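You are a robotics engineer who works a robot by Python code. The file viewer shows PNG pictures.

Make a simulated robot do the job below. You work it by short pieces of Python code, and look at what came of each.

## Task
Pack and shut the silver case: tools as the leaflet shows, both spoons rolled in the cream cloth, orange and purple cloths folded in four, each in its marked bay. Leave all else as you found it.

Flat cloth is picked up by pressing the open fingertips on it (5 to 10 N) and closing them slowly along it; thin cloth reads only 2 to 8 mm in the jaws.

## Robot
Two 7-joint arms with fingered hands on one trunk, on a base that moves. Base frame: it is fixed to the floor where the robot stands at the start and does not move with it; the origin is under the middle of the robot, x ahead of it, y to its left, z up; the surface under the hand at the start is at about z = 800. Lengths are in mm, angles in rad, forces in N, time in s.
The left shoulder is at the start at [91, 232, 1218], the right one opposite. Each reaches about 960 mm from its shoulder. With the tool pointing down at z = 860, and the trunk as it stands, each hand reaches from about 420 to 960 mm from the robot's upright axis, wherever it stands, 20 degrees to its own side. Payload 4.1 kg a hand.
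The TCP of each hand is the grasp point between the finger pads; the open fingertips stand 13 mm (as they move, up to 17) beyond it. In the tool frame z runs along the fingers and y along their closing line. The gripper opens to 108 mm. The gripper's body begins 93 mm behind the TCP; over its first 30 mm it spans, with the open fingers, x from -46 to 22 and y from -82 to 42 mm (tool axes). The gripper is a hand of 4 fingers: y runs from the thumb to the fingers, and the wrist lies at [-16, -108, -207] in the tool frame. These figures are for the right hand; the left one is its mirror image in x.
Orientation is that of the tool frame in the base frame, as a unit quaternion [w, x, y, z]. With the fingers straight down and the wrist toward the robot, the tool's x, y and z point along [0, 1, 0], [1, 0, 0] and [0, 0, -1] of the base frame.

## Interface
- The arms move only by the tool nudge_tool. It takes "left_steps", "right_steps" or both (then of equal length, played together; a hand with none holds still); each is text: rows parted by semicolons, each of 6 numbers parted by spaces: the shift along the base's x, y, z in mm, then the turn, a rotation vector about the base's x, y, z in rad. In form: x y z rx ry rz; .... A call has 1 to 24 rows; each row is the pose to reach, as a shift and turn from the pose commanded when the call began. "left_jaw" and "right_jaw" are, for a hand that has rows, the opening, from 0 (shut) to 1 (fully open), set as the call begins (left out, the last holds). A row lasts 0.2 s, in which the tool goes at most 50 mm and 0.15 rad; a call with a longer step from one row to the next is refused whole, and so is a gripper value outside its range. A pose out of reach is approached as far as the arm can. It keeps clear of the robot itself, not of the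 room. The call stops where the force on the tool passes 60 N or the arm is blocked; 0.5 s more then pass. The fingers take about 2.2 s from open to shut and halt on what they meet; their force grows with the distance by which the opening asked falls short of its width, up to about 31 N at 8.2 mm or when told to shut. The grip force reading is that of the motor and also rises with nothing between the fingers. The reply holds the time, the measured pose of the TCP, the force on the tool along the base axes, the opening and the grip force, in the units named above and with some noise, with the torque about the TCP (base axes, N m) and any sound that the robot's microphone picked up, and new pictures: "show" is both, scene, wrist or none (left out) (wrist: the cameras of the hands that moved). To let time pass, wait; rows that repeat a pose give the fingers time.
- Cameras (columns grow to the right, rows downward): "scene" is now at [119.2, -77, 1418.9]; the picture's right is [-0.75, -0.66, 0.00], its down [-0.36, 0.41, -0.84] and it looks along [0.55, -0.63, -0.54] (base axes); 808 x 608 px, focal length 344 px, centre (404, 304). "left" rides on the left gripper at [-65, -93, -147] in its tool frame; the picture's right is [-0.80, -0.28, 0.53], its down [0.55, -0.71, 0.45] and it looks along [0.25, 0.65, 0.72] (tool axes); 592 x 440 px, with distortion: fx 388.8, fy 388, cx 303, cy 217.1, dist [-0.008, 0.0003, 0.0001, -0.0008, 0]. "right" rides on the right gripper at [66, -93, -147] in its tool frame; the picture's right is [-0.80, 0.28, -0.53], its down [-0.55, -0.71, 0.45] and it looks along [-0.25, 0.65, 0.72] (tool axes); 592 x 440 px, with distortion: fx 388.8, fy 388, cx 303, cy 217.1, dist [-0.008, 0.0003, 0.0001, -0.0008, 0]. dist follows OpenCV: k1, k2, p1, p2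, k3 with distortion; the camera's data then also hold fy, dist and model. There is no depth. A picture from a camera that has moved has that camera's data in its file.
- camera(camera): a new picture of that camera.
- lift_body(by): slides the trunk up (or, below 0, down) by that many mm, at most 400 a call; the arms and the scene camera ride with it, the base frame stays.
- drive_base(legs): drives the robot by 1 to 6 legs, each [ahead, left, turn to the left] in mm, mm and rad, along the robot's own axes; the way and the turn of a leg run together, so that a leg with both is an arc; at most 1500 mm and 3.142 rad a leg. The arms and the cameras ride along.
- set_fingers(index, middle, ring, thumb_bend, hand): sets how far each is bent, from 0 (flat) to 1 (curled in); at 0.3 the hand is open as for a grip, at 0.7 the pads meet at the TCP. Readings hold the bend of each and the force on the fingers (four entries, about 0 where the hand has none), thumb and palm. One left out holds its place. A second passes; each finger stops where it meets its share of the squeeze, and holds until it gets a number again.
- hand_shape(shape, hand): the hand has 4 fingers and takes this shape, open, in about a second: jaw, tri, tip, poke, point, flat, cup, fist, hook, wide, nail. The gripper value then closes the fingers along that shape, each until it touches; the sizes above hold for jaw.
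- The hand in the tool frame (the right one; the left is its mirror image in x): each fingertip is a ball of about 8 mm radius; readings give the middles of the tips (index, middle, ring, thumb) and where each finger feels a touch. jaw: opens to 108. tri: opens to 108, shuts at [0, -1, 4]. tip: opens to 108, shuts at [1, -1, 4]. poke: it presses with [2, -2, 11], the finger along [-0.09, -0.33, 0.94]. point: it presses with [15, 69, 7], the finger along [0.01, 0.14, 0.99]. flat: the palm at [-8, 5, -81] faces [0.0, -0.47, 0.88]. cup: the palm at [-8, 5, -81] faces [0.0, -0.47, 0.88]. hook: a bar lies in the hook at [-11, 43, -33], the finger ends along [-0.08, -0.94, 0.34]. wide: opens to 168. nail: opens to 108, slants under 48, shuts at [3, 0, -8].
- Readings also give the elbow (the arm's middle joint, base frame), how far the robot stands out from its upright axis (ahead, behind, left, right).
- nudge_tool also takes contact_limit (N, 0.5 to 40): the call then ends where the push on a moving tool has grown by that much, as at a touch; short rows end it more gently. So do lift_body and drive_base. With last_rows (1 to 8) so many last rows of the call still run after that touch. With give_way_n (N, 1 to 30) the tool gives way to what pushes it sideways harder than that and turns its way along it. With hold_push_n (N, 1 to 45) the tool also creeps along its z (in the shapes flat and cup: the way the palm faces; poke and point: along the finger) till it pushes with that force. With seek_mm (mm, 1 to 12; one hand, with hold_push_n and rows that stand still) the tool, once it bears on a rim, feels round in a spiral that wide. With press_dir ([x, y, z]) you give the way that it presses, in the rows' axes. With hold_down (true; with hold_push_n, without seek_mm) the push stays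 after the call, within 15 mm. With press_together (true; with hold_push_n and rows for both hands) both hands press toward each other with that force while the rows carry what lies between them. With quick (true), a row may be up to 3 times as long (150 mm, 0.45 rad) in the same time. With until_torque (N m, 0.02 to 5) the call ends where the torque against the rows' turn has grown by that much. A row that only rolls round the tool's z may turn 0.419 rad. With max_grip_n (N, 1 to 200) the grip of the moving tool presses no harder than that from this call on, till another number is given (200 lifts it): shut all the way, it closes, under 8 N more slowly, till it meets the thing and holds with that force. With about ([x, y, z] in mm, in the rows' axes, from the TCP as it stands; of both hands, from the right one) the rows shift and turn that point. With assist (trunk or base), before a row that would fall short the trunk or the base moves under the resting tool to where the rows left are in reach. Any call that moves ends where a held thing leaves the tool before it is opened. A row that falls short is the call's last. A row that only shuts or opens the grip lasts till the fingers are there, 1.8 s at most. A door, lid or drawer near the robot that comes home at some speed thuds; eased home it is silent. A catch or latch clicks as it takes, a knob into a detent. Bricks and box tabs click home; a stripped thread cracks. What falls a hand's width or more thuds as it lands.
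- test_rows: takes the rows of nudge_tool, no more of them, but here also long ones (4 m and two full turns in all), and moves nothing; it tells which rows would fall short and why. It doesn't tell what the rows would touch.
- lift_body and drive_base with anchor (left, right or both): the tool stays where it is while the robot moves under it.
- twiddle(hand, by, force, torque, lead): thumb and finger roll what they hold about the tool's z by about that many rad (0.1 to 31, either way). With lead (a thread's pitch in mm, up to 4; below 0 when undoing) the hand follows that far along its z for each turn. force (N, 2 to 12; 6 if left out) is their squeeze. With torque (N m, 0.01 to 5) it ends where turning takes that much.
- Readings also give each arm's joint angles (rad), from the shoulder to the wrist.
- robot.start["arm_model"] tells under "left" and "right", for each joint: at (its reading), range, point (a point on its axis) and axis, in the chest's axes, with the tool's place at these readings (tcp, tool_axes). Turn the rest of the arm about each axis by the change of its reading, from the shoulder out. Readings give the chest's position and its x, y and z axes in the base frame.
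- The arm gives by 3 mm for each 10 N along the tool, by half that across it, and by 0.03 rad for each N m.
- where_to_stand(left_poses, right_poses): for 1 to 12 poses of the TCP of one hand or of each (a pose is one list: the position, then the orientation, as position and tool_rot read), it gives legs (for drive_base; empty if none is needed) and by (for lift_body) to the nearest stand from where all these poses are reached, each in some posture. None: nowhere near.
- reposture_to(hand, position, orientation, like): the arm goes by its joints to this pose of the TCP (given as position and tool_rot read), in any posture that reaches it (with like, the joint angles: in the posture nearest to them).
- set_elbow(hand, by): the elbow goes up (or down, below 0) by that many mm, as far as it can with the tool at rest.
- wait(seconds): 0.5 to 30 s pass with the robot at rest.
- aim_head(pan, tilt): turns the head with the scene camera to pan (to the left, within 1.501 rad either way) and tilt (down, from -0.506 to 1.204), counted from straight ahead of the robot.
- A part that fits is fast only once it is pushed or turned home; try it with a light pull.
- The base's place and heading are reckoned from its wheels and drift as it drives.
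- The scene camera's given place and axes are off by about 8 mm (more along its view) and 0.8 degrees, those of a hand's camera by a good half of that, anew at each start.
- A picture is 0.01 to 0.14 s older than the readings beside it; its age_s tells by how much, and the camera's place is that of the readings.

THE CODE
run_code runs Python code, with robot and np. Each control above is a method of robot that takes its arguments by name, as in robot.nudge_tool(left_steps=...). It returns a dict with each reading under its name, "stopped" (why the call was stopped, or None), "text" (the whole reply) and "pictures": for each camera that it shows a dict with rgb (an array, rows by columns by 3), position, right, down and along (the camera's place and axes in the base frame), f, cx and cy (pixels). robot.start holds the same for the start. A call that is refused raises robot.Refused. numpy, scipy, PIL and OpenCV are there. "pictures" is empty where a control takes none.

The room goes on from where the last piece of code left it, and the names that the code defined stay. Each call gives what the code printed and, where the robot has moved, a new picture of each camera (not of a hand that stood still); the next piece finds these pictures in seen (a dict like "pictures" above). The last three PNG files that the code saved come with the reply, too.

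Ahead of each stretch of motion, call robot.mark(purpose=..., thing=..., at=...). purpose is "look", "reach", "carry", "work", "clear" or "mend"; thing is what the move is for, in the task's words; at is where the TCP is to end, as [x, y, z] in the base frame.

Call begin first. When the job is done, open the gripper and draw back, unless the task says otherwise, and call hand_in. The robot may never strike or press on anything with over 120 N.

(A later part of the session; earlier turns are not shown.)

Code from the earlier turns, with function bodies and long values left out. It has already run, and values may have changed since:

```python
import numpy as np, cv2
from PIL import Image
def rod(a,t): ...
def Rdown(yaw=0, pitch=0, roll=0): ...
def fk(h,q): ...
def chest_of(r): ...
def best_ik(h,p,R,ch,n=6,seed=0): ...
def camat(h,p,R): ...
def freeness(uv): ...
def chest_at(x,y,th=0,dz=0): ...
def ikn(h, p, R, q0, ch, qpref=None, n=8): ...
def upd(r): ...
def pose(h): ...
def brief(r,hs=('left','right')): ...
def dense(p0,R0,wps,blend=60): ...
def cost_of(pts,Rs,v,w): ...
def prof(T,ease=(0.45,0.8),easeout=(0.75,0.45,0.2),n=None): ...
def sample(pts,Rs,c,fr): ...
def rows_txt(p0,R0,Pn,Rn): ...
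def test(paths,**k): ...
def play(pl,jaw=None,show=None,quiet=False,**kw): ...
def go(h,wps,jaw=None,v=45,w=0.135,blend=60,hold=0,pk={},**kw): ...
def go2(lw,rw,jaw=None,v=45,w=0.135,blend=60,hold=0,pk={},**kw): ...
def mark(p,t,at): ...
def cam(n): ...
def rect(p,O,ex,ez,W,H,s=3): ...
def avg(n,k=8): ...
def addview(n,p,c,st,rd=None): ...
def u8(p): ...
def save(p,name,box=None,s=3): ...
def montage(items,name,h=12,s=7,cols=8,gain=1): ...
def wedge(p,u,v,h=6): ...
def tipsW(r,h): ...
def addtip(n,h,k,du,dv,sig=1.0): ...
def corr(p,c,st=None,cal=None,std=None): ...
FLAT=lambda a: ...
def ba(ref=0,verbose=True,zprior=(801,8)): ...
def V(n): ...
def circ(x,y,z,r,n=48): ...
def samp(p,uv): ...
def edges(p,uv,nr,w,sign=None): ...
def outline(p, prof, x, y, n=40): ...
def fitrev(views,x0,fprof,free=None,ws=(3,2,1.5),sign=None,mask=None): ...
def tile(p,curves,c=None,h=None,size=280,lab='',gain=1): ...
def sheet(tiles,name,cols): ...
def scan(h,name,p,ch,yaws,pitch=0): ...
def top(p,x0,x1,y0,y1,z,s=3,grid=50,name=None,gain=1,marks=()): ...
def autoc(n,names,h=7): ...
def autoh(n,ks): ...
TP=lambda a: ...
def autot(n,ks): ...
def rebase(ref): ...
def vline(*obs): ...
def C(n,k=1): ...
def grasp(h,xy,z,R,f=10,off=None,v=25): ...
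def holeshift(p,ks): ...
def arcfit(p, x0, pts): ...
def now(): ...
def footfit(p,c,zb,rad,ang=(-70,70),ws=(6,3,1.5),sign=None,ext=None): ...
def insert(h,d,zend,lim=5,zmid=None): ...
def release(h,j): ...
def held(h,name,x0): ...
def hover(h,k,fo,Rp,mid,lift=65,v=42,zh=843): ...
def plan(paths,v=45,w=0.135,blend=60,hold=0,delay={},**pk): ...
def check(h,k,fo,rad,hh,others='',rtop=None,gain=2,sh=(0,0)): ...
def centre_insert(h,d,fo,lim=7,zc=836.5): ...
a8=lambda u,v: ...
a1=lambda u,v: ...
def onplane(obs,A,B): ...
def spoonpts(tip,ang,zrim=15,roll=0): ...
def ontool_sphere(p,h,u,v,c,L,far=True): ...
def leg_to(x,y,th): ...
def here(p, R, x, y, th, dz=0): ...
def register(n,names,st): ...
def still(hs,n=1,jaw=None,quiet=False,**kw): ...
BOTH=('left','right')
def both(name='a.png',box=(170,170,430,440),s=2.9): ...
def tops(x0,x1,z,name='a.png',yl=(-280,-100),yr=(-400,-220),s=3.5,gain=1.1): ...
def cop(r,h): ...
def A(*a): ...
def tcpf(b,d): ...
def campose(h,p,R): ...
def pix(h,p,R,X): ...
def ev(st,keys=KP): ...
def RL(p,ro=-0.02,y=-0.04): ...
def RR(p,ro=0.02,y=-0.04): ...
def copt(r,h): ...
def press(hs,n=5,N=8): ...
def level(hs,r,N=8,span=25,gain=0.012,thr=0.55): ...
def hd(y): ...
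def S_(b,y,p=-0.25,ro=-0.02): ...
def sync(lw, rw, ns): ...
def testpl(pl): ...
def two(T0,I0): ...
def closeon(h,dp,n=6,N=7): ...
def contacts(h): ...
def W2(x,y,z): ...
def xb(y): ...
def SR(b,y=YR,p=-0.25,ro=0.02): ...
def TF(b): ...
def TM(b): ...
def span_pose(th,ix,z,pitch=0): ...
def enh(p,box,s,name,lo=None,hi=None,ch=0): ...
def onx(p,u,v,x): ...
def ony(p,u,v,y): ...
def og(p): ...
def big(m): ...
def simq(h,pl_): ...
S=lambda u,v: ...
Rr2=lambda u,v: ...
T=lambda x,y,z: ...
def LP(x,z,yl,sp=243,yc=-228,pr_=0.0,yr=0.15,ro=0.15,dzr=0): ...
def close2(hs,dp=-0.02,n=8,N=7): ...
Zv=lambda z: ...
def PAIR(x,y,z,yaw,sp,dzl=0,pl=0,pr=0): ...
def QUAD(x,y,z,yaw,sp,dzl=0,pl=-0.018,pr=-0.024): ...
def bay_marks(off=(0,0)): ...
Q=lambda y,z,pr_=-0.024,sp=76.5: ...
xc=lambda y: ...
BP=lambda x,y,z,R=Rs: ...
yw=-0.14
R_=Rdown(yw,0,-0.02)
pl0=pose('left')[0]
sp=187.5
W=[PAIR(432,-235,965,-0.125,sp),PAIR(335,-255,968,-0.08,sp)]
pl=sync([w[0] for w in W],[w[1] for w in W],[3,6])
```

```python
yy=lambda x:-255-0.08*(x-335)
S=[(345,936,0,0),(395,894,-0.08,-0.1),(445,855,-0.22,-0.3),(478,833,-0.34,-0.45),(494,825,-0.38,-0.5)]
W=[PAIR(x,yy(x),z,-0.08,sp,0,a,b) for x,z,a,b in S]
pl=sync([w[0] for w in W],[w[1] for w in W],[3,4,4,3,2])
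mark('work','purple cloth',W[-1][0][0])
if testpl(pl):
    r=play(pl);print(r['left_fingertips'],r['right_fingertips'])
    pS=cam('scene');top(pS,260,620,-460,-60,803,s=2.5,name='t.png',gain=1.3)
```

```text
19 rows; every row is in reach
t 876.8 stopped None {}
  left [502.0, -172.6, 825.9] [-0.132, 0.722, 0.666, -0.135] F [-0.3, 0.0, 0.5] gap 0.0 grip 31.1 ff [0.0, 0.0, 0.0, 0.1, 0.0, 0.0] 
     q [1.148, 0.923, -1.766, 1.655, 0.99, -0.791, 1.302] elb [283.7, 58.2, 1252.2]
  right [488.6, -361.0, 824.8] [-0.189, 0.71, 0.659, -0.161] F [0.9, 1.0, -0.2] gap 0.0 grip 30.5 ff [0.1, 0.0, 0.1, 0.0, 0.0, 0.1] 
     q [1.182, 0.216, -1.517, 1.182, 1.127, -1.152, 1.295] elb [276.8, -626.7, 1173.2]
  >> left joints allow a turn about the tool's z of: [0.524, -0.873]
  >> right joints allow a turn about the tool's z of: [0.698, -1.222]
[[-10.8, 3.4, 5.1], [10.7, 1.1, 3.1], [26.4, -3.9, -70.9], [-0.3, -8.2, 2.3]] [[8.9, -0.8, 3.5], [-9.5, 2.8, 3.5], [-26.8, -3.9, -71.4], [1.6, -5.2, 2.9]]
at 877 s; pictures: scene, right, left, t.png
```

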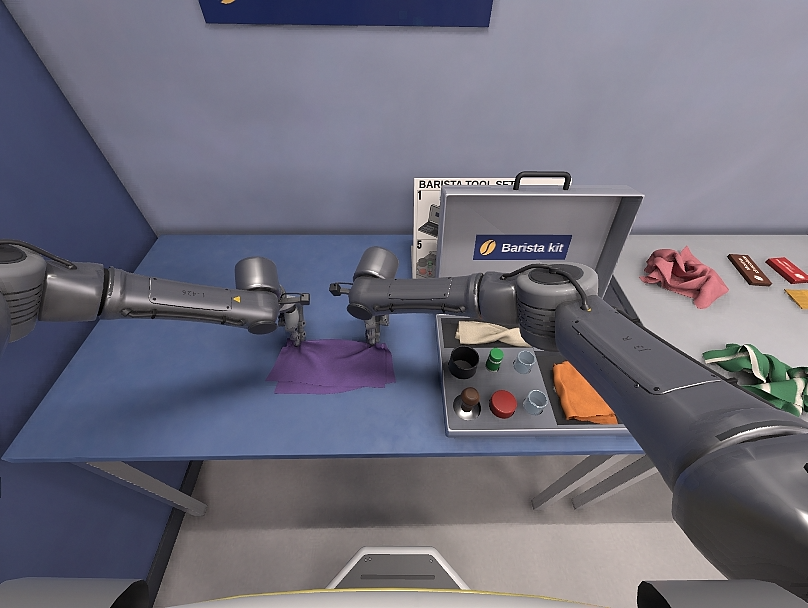

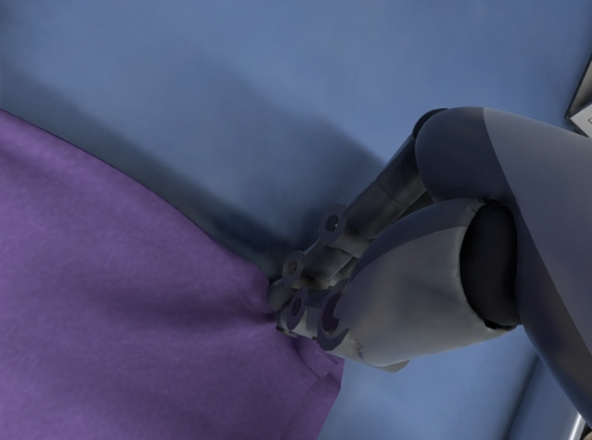

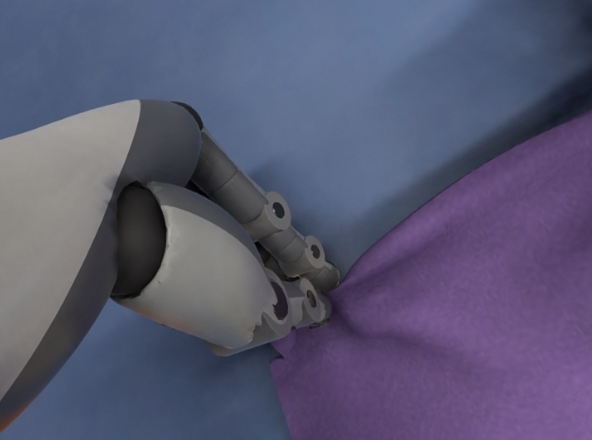

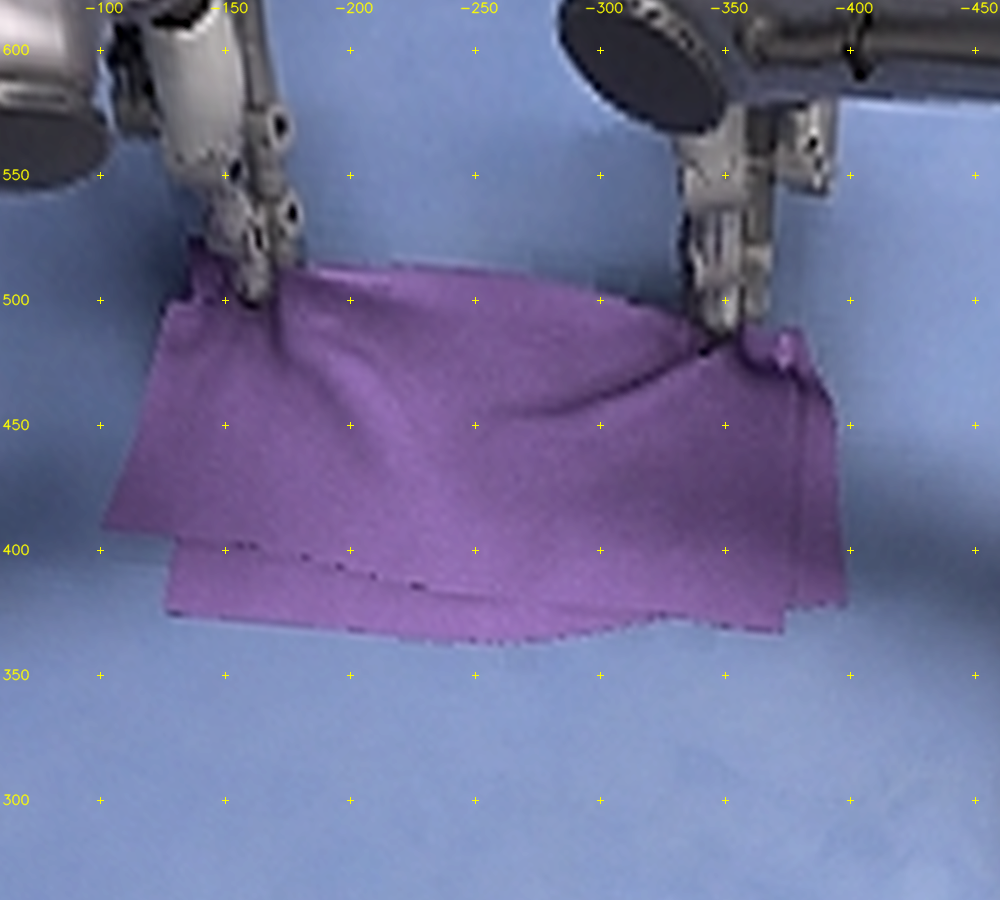

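```python
mark('clear','purple cloth',(480,-165,900))
still(BOTH,3,jaw=0.26,quiet=True)
w1=PAIR(524,yy(524),832,-0.08,sp,0,-0.38,-0.5)
w2=PAIR(524,yy(524),868,-0.08,sp+6,0,-0.25,-0.3)
lw=[w1[0],w2[0],(A(470,-160,900),Rdown(-1.2,0,-0.02))]
rw=[w1[1],w2[1],(A(425,-350,900),Rdown(1.1,0,0.02))]
pl=sync(lw,rw,[2,3,10])
if testpl(pl):
    r=play(pl)
    pL=cam('left');pR=cam('right');pS=cam('scene')
    a=top(pL,320,580,-430,-70,803,s=2.2,gain=1.3);b=top(pR,320,580,-430,-70,803,s=2.2,gain=1.3)
    Image.fromarray(np.hstack([a,b])).save('t.png')
    top(pS,320,580,-430,-70,803,s=2.2,name='t2.png',gain=1.3)
```

```text
18 rows; every row is in reach
t 882.4 stopped None {}
  left [469.3, -162.1, 898.2] [0.001, 0.983, 0.184, -0.01] F [0.3, -0.3, 0.3] gap 28.1 grip 0.1 ff [0.1, 0.1, 0.0, 0.0, 0.0, 0.1] 
     q [1.573, 1.049, -2.417, 1.827, 1.07, 0.166, 0.38] elb [283.8, 66.3, 1388.2]
  right [424.5, -351.7, 898.9] [-0.012, 0.237, 0.972, 0.002] F [0.4, -0.6, -0.5] gap 28.1 grip 0.2 ff [0.0, 0.0, 0.0, 0.1, 0.0, 0.0] 
     q [1.276, 0.571, -1.735, 1.789, 0.805, -0.527, 0.702] elb [272.0, -748.4, 1239.3]
  >> left joints allow a turn about the tool's z of: [0.0, 0.0]
  >> right joints allow a turn about the tool's z of: [2.618, -0.175]
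at 882 s; pictures: scene, right, left, t.png, t2.png
```

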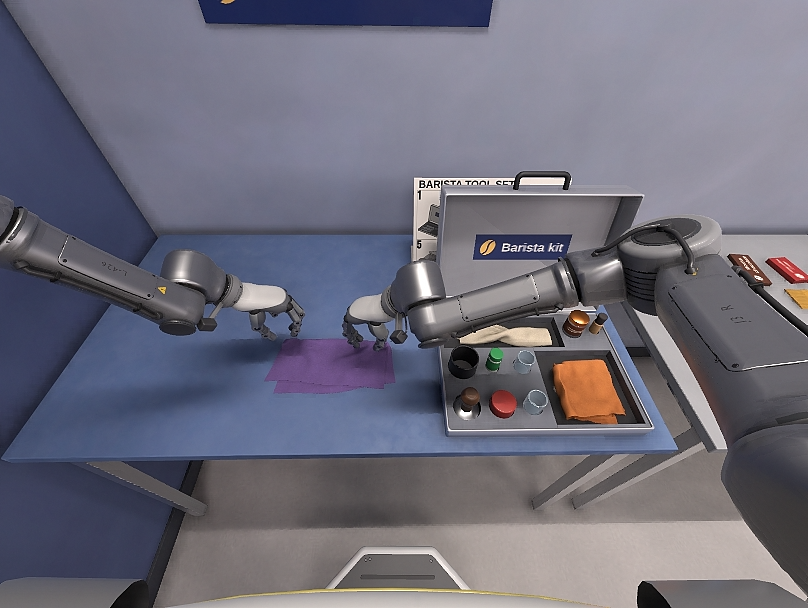

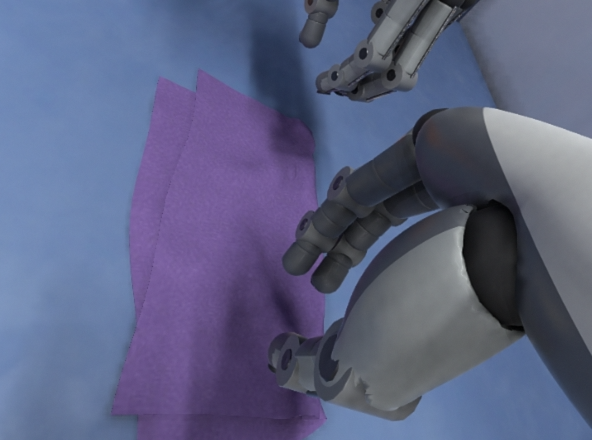

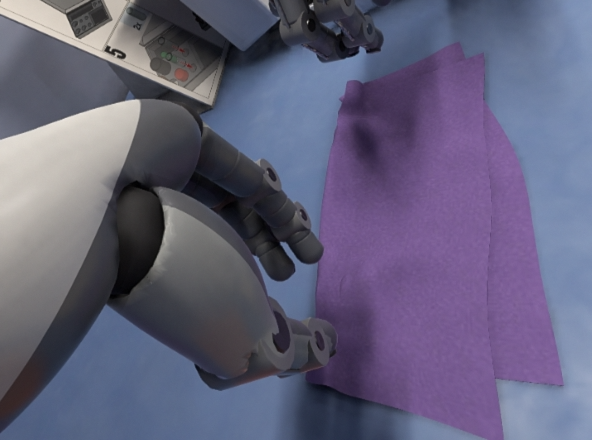

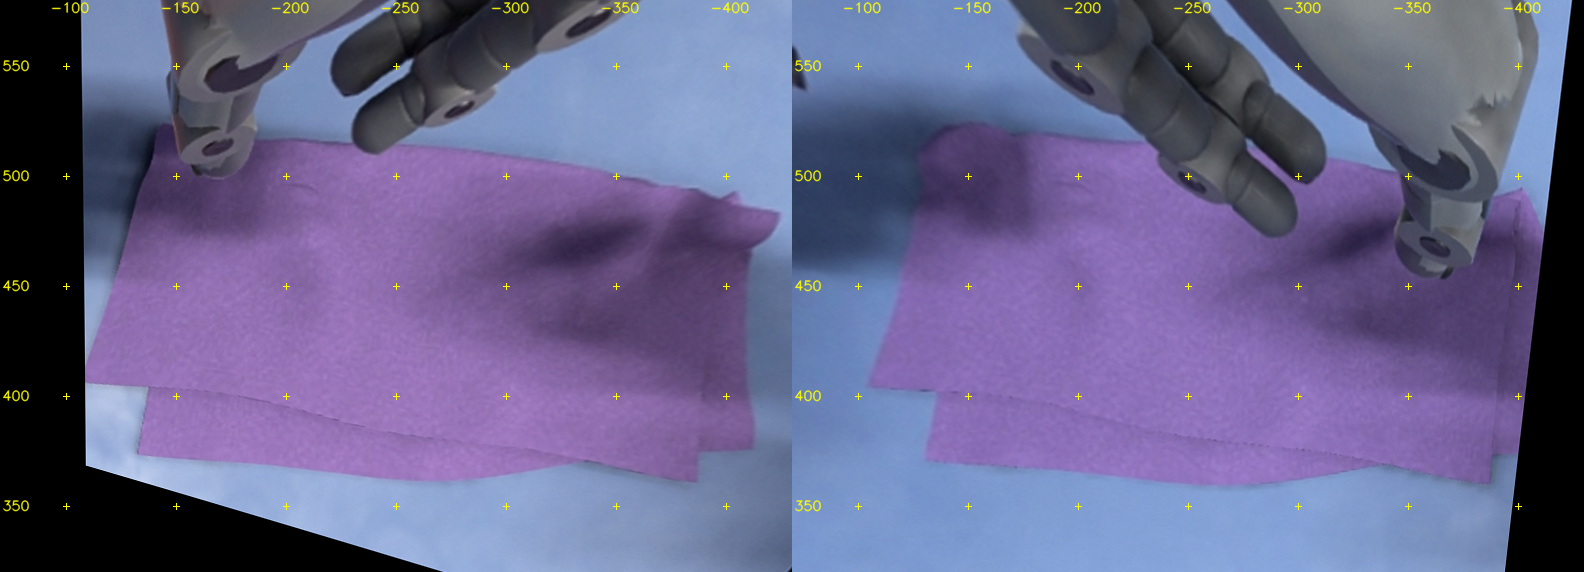

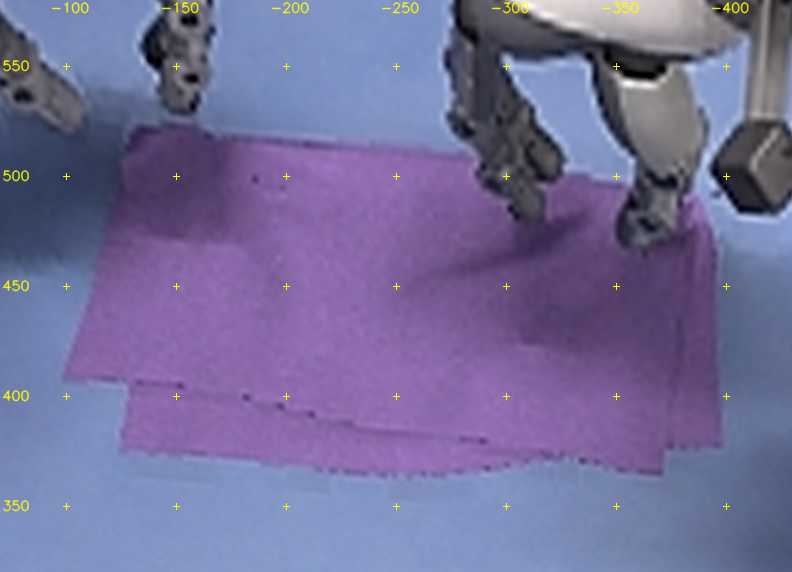

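```python
thL=A(3.9,-40.5,3);thR=A(-3.9,-40.5,3)
RL_=Rdown(-1.35,0.15,0);RR_=Rdown(1.3,0.15,0)
TP=lambda p,R,t:(A(*p)-R@t,R)
mark('reach','purple cloth',TP((412,-117,812),RL_,thL)[0])
pl=sync([TP((412,-117,832),RL_,thL)],[TP((366,-379,832),RR_,thR)],[6])
print(simq('left',pl) if False else '')
if testpl(pl):
    r=play(pl,jaw={'left':0.6,'right':0.6});print(contacts('left'),contacts('right'))
    pL=cam('left');pR=cam('right')
    a=top(pL,340,480,-220,-80,803,s=5,grid=20,gain=1.3,marks=[(*contacts('left')[2][:2],2)]);b=top(pR,320,460,-440,-300,803,s=5,grid=20,gain=1.3,marks=[(*contacts('right')[2][:2],2)])
    Image.fromarray(np.hstack([a,b])).save('t.png')
```

```text
9 rows; every row is in reach
t 884.5 stopped None {}
  left [418.2, -154.6, 840.9] [0.075, 0.991, 0.107, 0.009] F [-1.4, -0.4, -0.4] gap 65.1 grip 0.1 ff [0.0, 0.1, 0.1, 0.0, 0.0, 0.0] 
     q [1.323, 1.103, -2.304, 1.801, 0.977, 0.319, 0.154] elb [259.2, 101.4, 1321.3]
  right [372.8, -341.3, 841.7] [0.013, 0.132, 0.989, 0.073] F [-0.6, 0.3, 0.5] gap 63.3 grip 0.0 ff [0.1, 0.1, 0.0, 0.1, 0.0, 0.0] 
     q [1.079, 0.574, -1.737, 1.775, 0.588, -0.344, 0.552] elb [239.1, -768.4, 1173.0]
  >> left joints allow a turn about the tool's z of: [4.712, -0.175]
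  >> right joints allow a turn about the tool's z of: [2.269, -3.491]
[array([ 418.2 , -195.34,  842.6 ]), array([ 435.37, -192.87,  843.03]), array([ 413.53, -115.87,  832.86])] [array([ 373.96, -301.59,  843.67]), array([ 392.12, -305.31,  844.06]), array([ 366.28, -380.3 ,  833.02])]
at 885 s; pictures: scene, right, left, t.png
```

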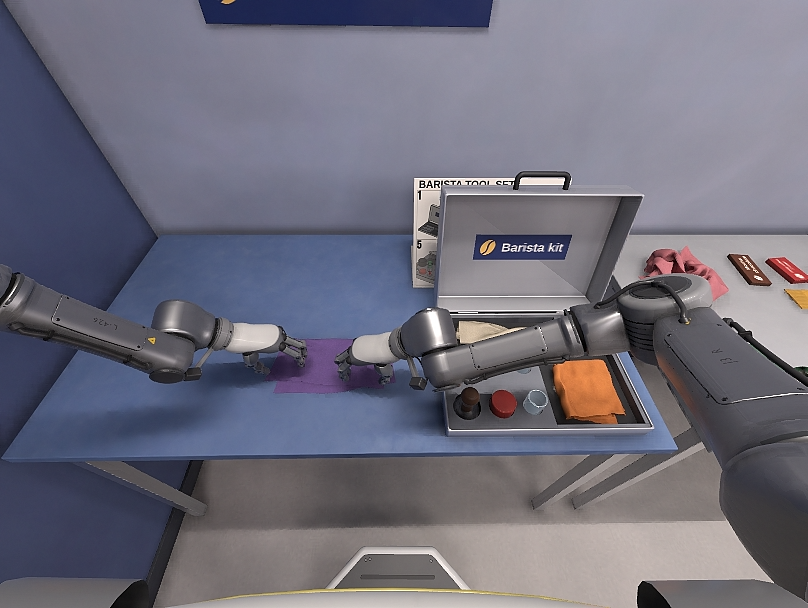

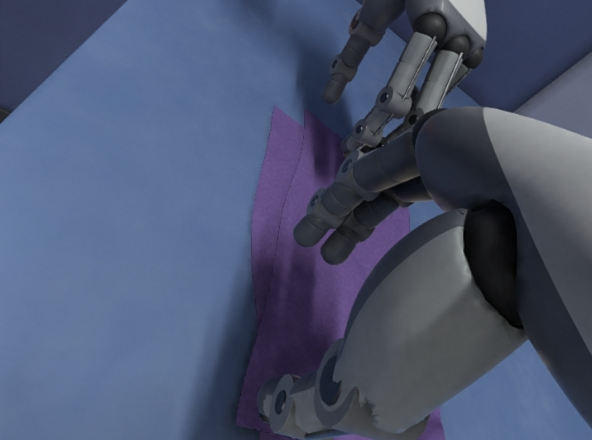

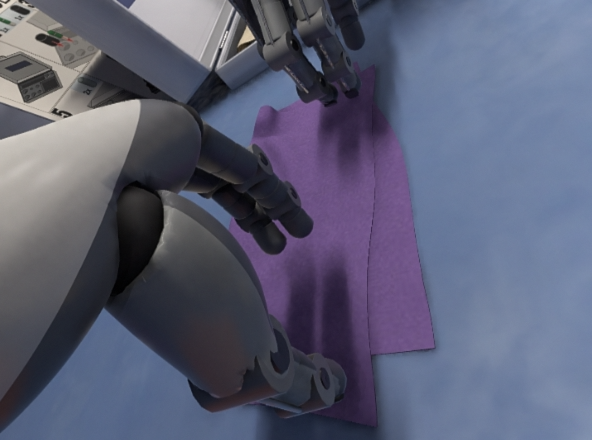

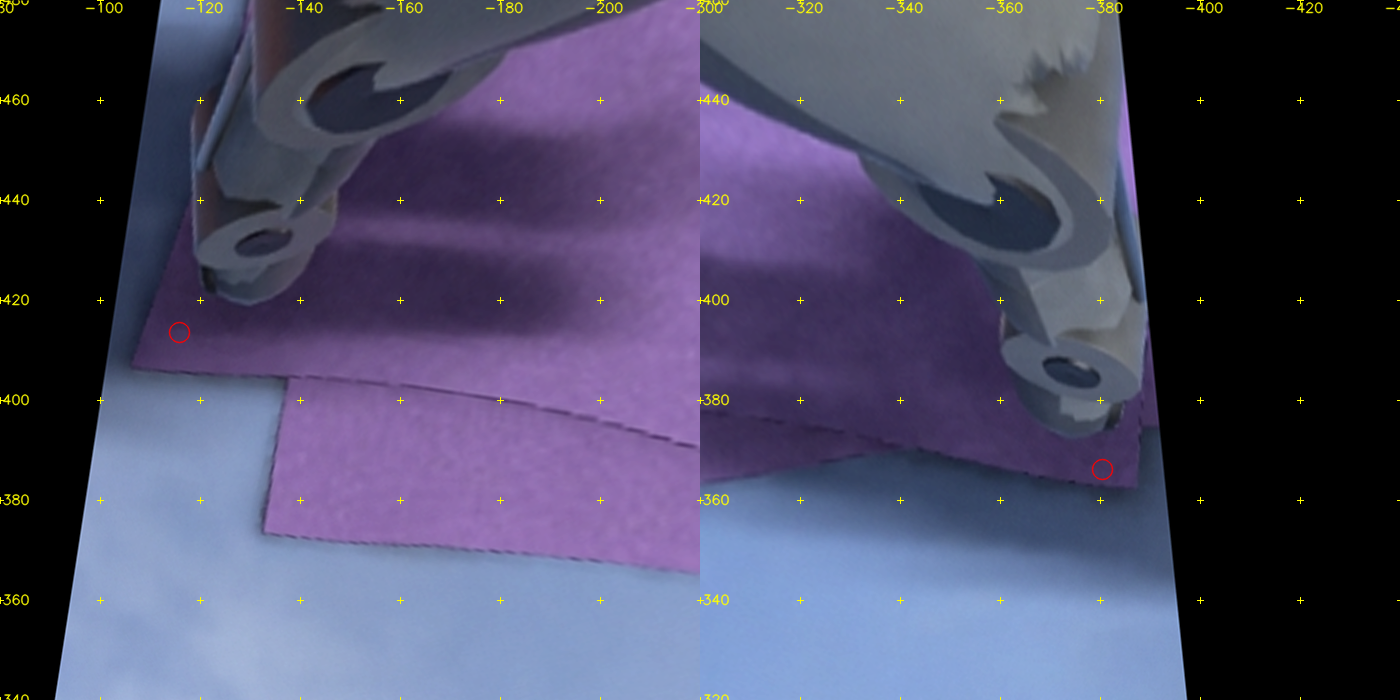

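```python
r=upd(robot.nudge_tool(left_steps='-0.5 0 -9 0 0 0; -1 0 -16 0 0 0; -1 0 -19 0 0 0',right_steps='0.5 0 -9 0 0 0; 0.7 0 -16 0 0 0; 0.7 0 -19 0 0 0'))
mark('work','purple cloth',pose('left')[0]+A(-32,-13,-2))
fs=[0,0,0.12,0.3,0.5,0.7,0.88,1]
r=upd(robot.nudge_tool(left_steps='; '.join('%.1f %.1f 0 0 0 0'%(-32*f,-13*f) for f in fs),right_steps='; '.join('%.1f %.1f 0 0 0 0'%(-1*f,-21*f) for f in fs),hold_push_n=3.5))
brief(r);print(contacts('left'),contacts('right'))
pL=cam('left');pR=cam('right');pS=cam('scene')
a=top(pL,320,580,-430,-70,803,s=2.2,gain=1.3);b=top(pR,320,580,-430,-70,803,s=2.2,gain=1.3)
Image.fromarray(np.hstack([a,b])).save('t.png')
top(pS,320,580,-430,-70,803,s=2.2,name='t2.png',gain=1.3)
```

```text
t 887.5 stopped None {}
  left [385.2, -168.1, 817.5] [0.072, 0.991, 0.108, 0.009] F [-0.7, 0.0, 3.5] gap 63.7 grip 0.1 ff [0.1, 0.0, 0.1, 0.0, 0.1, 0.0] 
     q [1.147, 1.143, -2.094, 1.874, 1.021, 0.164, 0.012] elb [234.6, 124.2, 1285.9]
  right [371.0, -357.9, 818.8] [0.013, 0.131, 0.989, 0.072] F [0.1, 0.8, 5.3] gap 63.5 grip 0.0 ff [0.0, 0.0, 0.1, 0.1, 2.4, 0.0] 
     q [1.042, 0.586, -1.751, 1.733, 0.581, -0.293, 0.517] elb [228.3, -775.7, 1161.8]
  >> left joints allow a turn about the tool's z of: [4.538, 0.0]
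  >> right joints allow a turn about the tool's z of: [2.094, -3.665]
[array([ 385.28, -208.85,  818.96]), array([ 402.45, -206.34,  819.38]), array([ 380.89, -128.99,  809.26])] [array([ 372.08, -318.18,  820.69]), array([ 390.25, -321.87,  821.09]), array([ 364.4 , -396.35,  810.07])]
at 888 s; pictures: scene, right, left, t.png, t2.png
```

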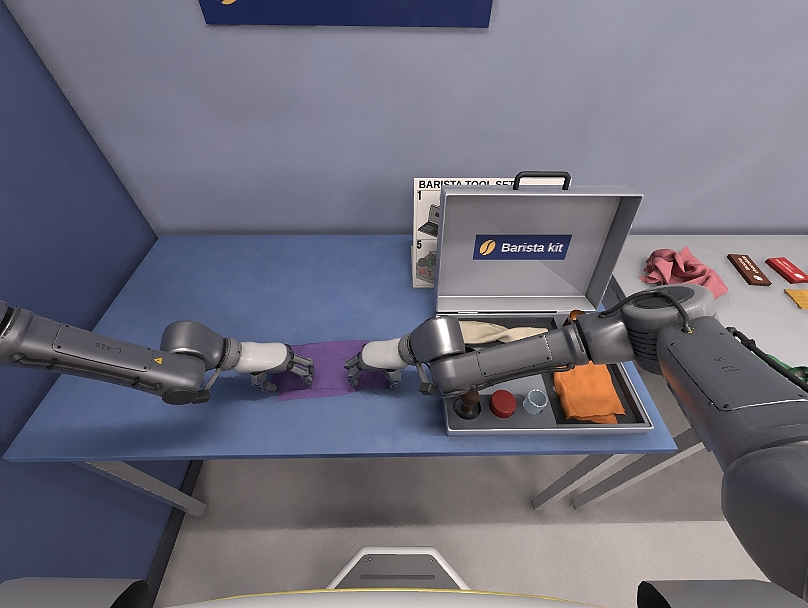

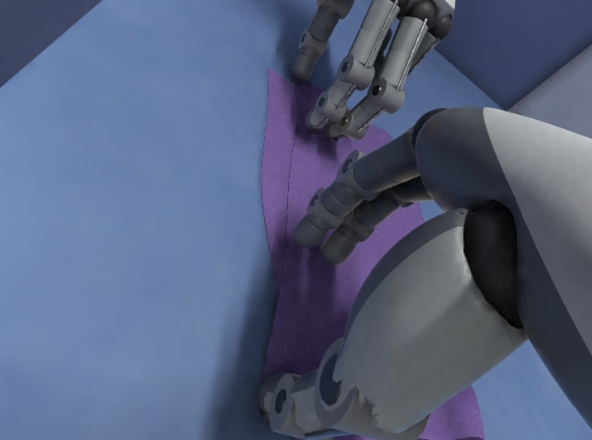

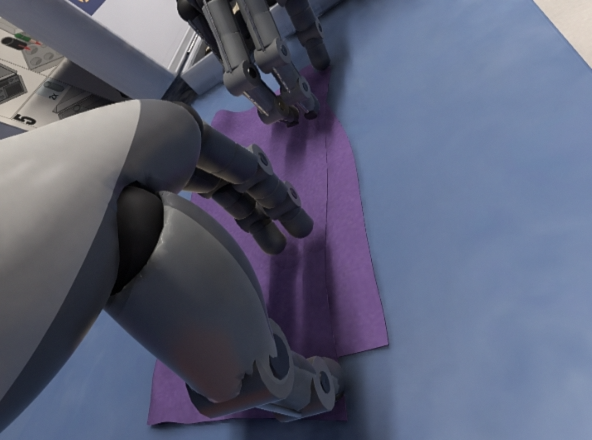

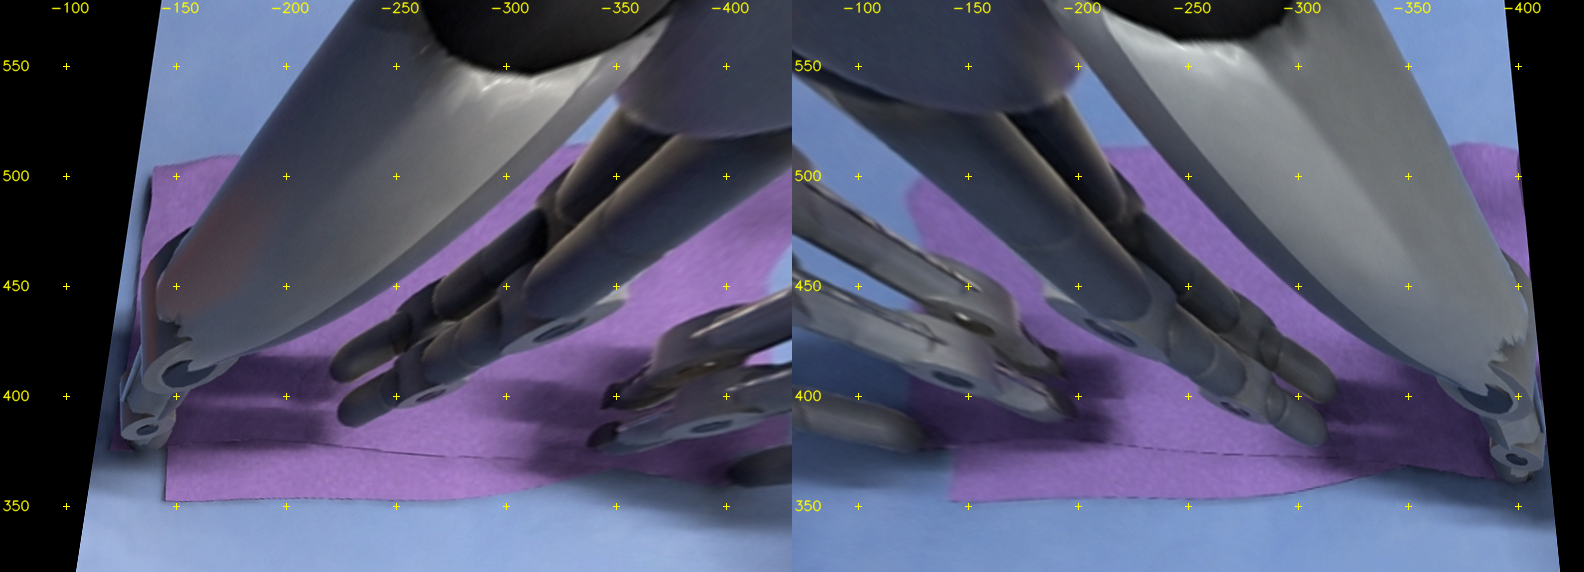

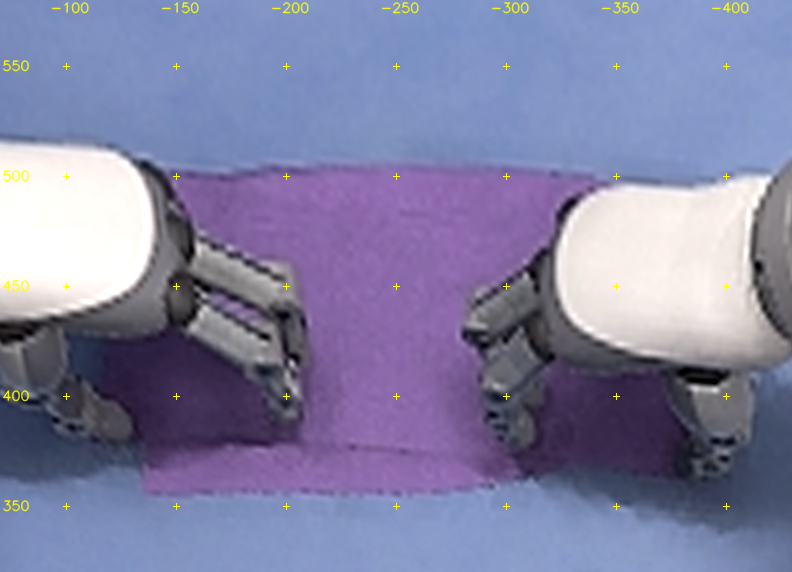

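```python
yw=-0.02
mark('reach','purple cloth',(478,-272,818))
pl_,pr_=pose('left'),pose('right')
lw=[(pl_[0]+A(0,0,20),pl_[1]),(A(476,-195,880),Rdown(yw-np.pi/2+0.1,0,-0.02))]
rw=[(pr_[0]+A(0,0,20),pr_[1]),(A(395,-345,880),Rdown(yw+np.pi/2-0.1,0,0.02))]
pl=sync(lw,rw,[2,4])
if testpl(pl):
    r=play(pl)
    pL=cam('left');pR=cam('right');pS=cam('scene')
    a=top(pL,320,560,-450,-90,803,s=2.2,gain=1.3);b=top(pR,320,560,-450,-90,803,s=2.2,gain=1.3)
    Image.fromarray(np.hstack([a,b])).save('t.png')
    top(pS,320,560,-450,-90,803,s=2.2,name='t2.png',gain=1.3)
```

```text
9 rows; every row is in reach
t 889.8 stopped None {}
  left [474.4, -196.5, 879.6] [0.004, 0.999, 0.042, -0.01] F [-0.1, -0.1, -0.3] gap 65.7 grip 0.1 ff [0.0, 0.0, 0.0, 0.1, 0.0, 0.1] 
     q [1.573, 0.876, -2.532, 1.616, 0.686, 0.428, 0.625] elb [315.8, 17.2, 1371.6]
  right [397.1, -345.6, 876.9] [-0.009, 0.063, 0.998, 0.003] F [-1.4, -0.3, -0.8] gap 64.9 grip 0.1 ff [0.1, 0.1, 0.0, 0.0, 0.0, 0.1] 
     q [1.515, 0.471, -2.087, 1.735, 1.018, -0.122, 0.456] elb [301.6, -695.5, 1312.0]
  >> left joints allow a turn about the tool's z of: [6.283, -3.142]
  >> right joints allow a turn about the tool's z of: [2.967, -3.316]
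at 890 s; pictures: scene, right, left, t.png, t2.png
```

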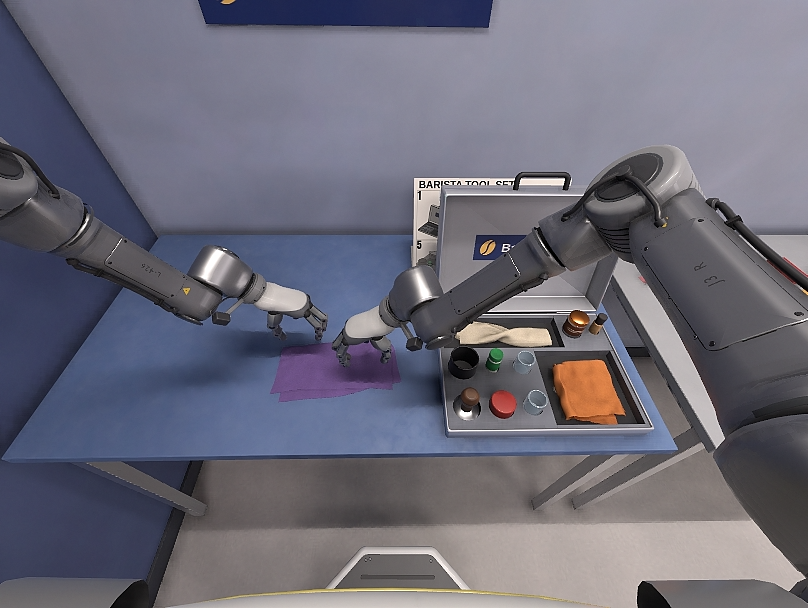

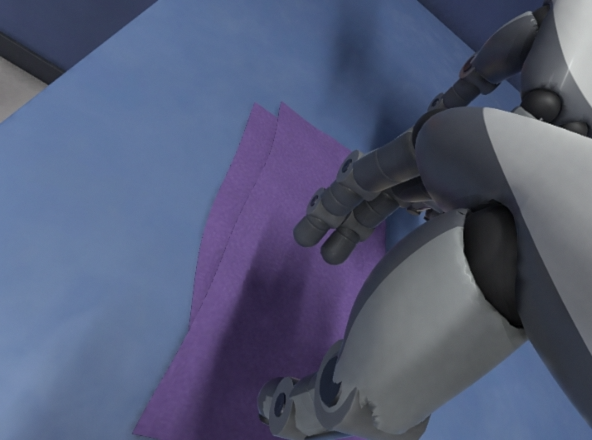

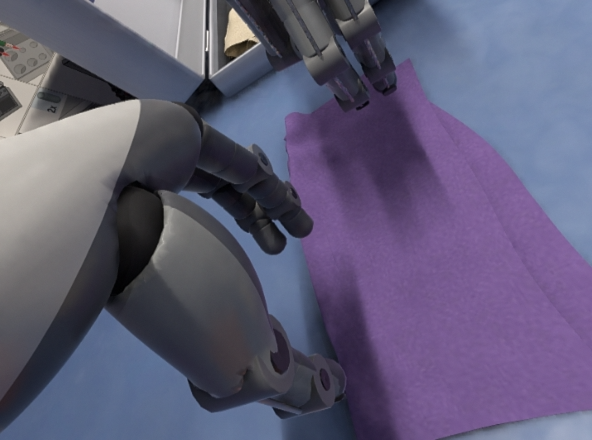

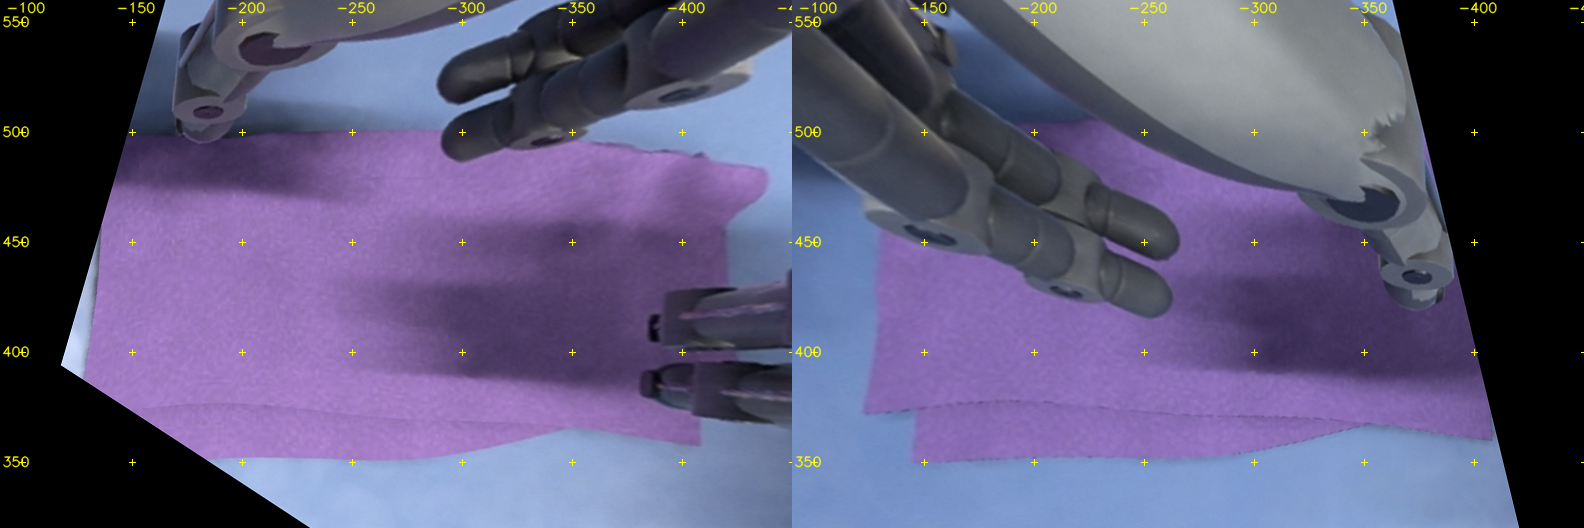

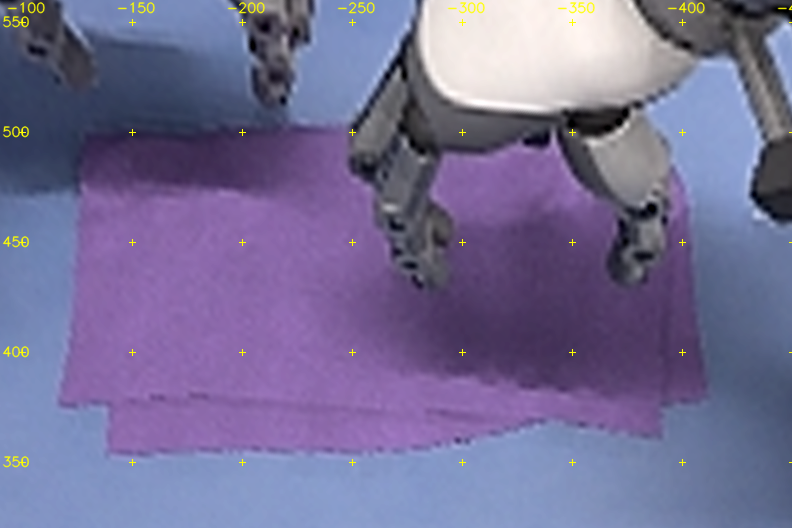

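```python
yw=-0.015
RLq=Rdown(yw-np.pi/2,0,-0.02);RRq=Rdown(yw+np.pi/2,0,0.02)
lw=[(A(479,-270,850),RLq),(A(478,-276.5,832),RLq),(A(478,-276.5,819.5),RLq)]
rw=[(A(396,-281,850),RRq),(A(397,-275.5,832),RRq),(A(397,-275.5,819.5),RRq)]
pl=sync(lw,rw,[4,2,2])
if testpl(pl):
    r=play(pl);print(contacts('left'),contacts('right'))
```

```text
11 rows; every row is in reach
t 893.1 stopped None {}
  left [479.2, -275.4, 819.9] [-0.001, 1.0, -0.007, -0.009] F [-0.2, 0.3, 0.0] gap 65.6 grip 0.0 ff [0.0, 0.0, 0.0, 0.0, 0.0, 0.1] 
     q [1.401, 0.712, -2.358, 1.393, 0.403, 0.412, 0.86] elb [328.9, -28.2, 1293.1]
  right [395.5, -272.8, 820.1] [-0.013, 0.006, 1.0, 0.0] F [0.2, -1.0, -0.6] gap 64.9 grip 0.0 ff [0.0, 0.1, 0.0, 0.1, 0.1, 0.0] 
     q [1.588, 0.136, -2.328, 1.456, 1.161, 0.141, 0.478] elb [304.8, -570.7, 1298.4]
  >> left joints allow a turn about the tool's z of: [2.618, -1.396]
  >> right joints allow a turn about the tool's z of: [0.0, -1.047]
[array([ 469.87, -314.87,  815.68]), array([ 487.15, -316.41,  815.57]), array([ 483.6 , -235.25,  816.71])] [array([ 386.57, -234.19,  816.64]), array([ 405.08, -233.21,  816.26]), array([ 398.63, -313.64,  817.11])]
at 893 s; pictures: scene, right, left
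```

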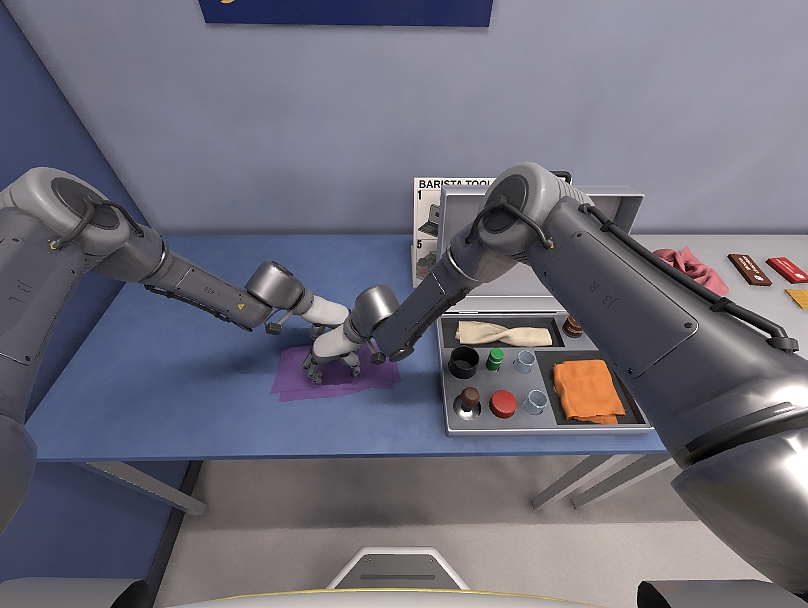

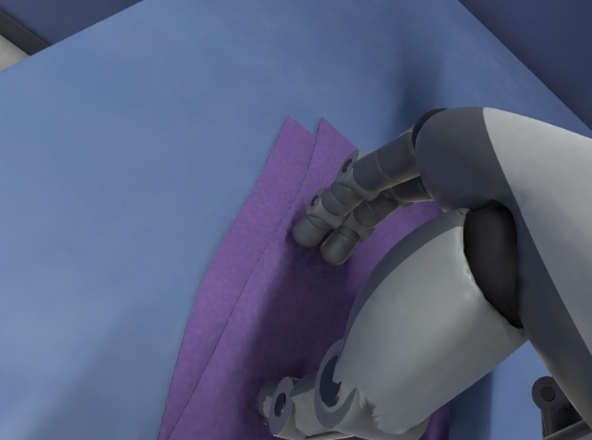

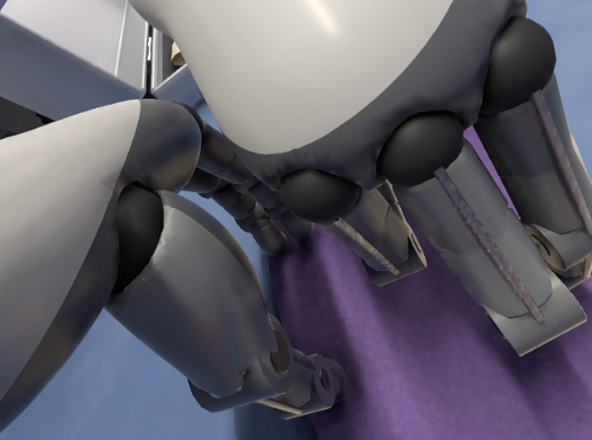

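```python
W=[QUAD(438,-276,845,yw,81),QUAD(436,-276,940,-0.04,76.5),QUAD(360,-275,1035,-0.085,76.5)]
ok=testpl(sync([w[0] for w in W],[w[1] for w in W],[2,5,6]))
if ok:
    mark('work','purple cloth',(478,-276,815))
    r=upd(robot.nudge_tool(left_steps='; '.join(['0 0 0 0 0 0']*3),right_steps='; '.join(['1 -1.5 0 0 0 0']*3),hold_push_n=8))
    for h in BOTH: print(h,r[h+'_position'],np.round(copt(r,h)[:3],1),r[h+'_fingertips'])
    close2(BOTH,{'left':-0.018,'right':-0.024},10)
    r=still(BOTH,6,jaw=0,hold_push_n=6)
    both()
```

```text
16 rows; every row is in reach
left [479.7, -277.5, 813.5] [73.   2.5  2.5] [[-8.7, 39.6, 4.3], [8.6, 40.9, 4.1], [27.2, -6.2, -59.5], [3.9, -40.2, 3.2]]
right [396.2, -274.7, 813.8] [ 37.5 -14.1   4.3] [[9.3, 38.5, 3.7], [-9.2, 39.7, 3.6], [-27.1, -7.3, -60.5], [-3.7, -40.8, 2.9]]
left 896.7 [478.2, -277.8, 813.7] 0.2 0.1 [[-10.4, 4.2, 5.1], [9.2, 5.5, 4.1], [27.2, -6.2, -59.5], [-0.1, -14.1, 4.0]] [-0.3 -2.   6.9]
right 896.7 [397.1, -274.6, 814.4] 9.4 0.0 [[9.3, 9.7, 4.0], [-9.1, 11.0, 3.6], [-27.1, -7.3, -60.5], [-0.2, -16.0, 3.9]] [-1.9  5.9  6.3]
t 898.4 stopped None {}
  left [478.2, -275.5, 813.0] [-0.01, 1.0, -0.009, -0.01] F [-2.3, -0.7, 5.7] gap 0.2 grip 30.8 ff [0.1, 0.0, 0.0, 0.0, 0.0, 0.0] 
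     q [1.398, 0.691, -2.368, 1.374, 0.401, 0.41, 0.867] elb [332.0, -35.1, 1287.5]
  right [398.2, -275.5, 814.3] [-0.012, 0.003, 1.0, -0.011] F [0.7, 0.6, 4.1] gap 0.3 grip 31.4 ff [0.0, 0.0, 0.1, 0.0, 0.0, 0.0] 
     q [1.604, 0.099, -2.377, 1.426, 1.164, 0.175, 0.515] elb [303.2, -553.5, 1299.0]
  >> left joints allow a turn about the tool's z of: [2.618, -1.396]
  >> right joints allow a turn about the tool's z of: [0.0, 0.0]
   tips [[-9.7, 2.1, 3.5], [9.0, 2.8, 4.1], [26.6, -5.3, -71.0], [0.0, -12.1, 4.6]]
   tips [[9.7, 2.3, 3.2], [-10.1, 2.4, 4.5], [-26.9, -5.9, -69.6], [1.3, -8.6, 3.6]]
at 898 s; pictures: scene, right, left, a.png
```

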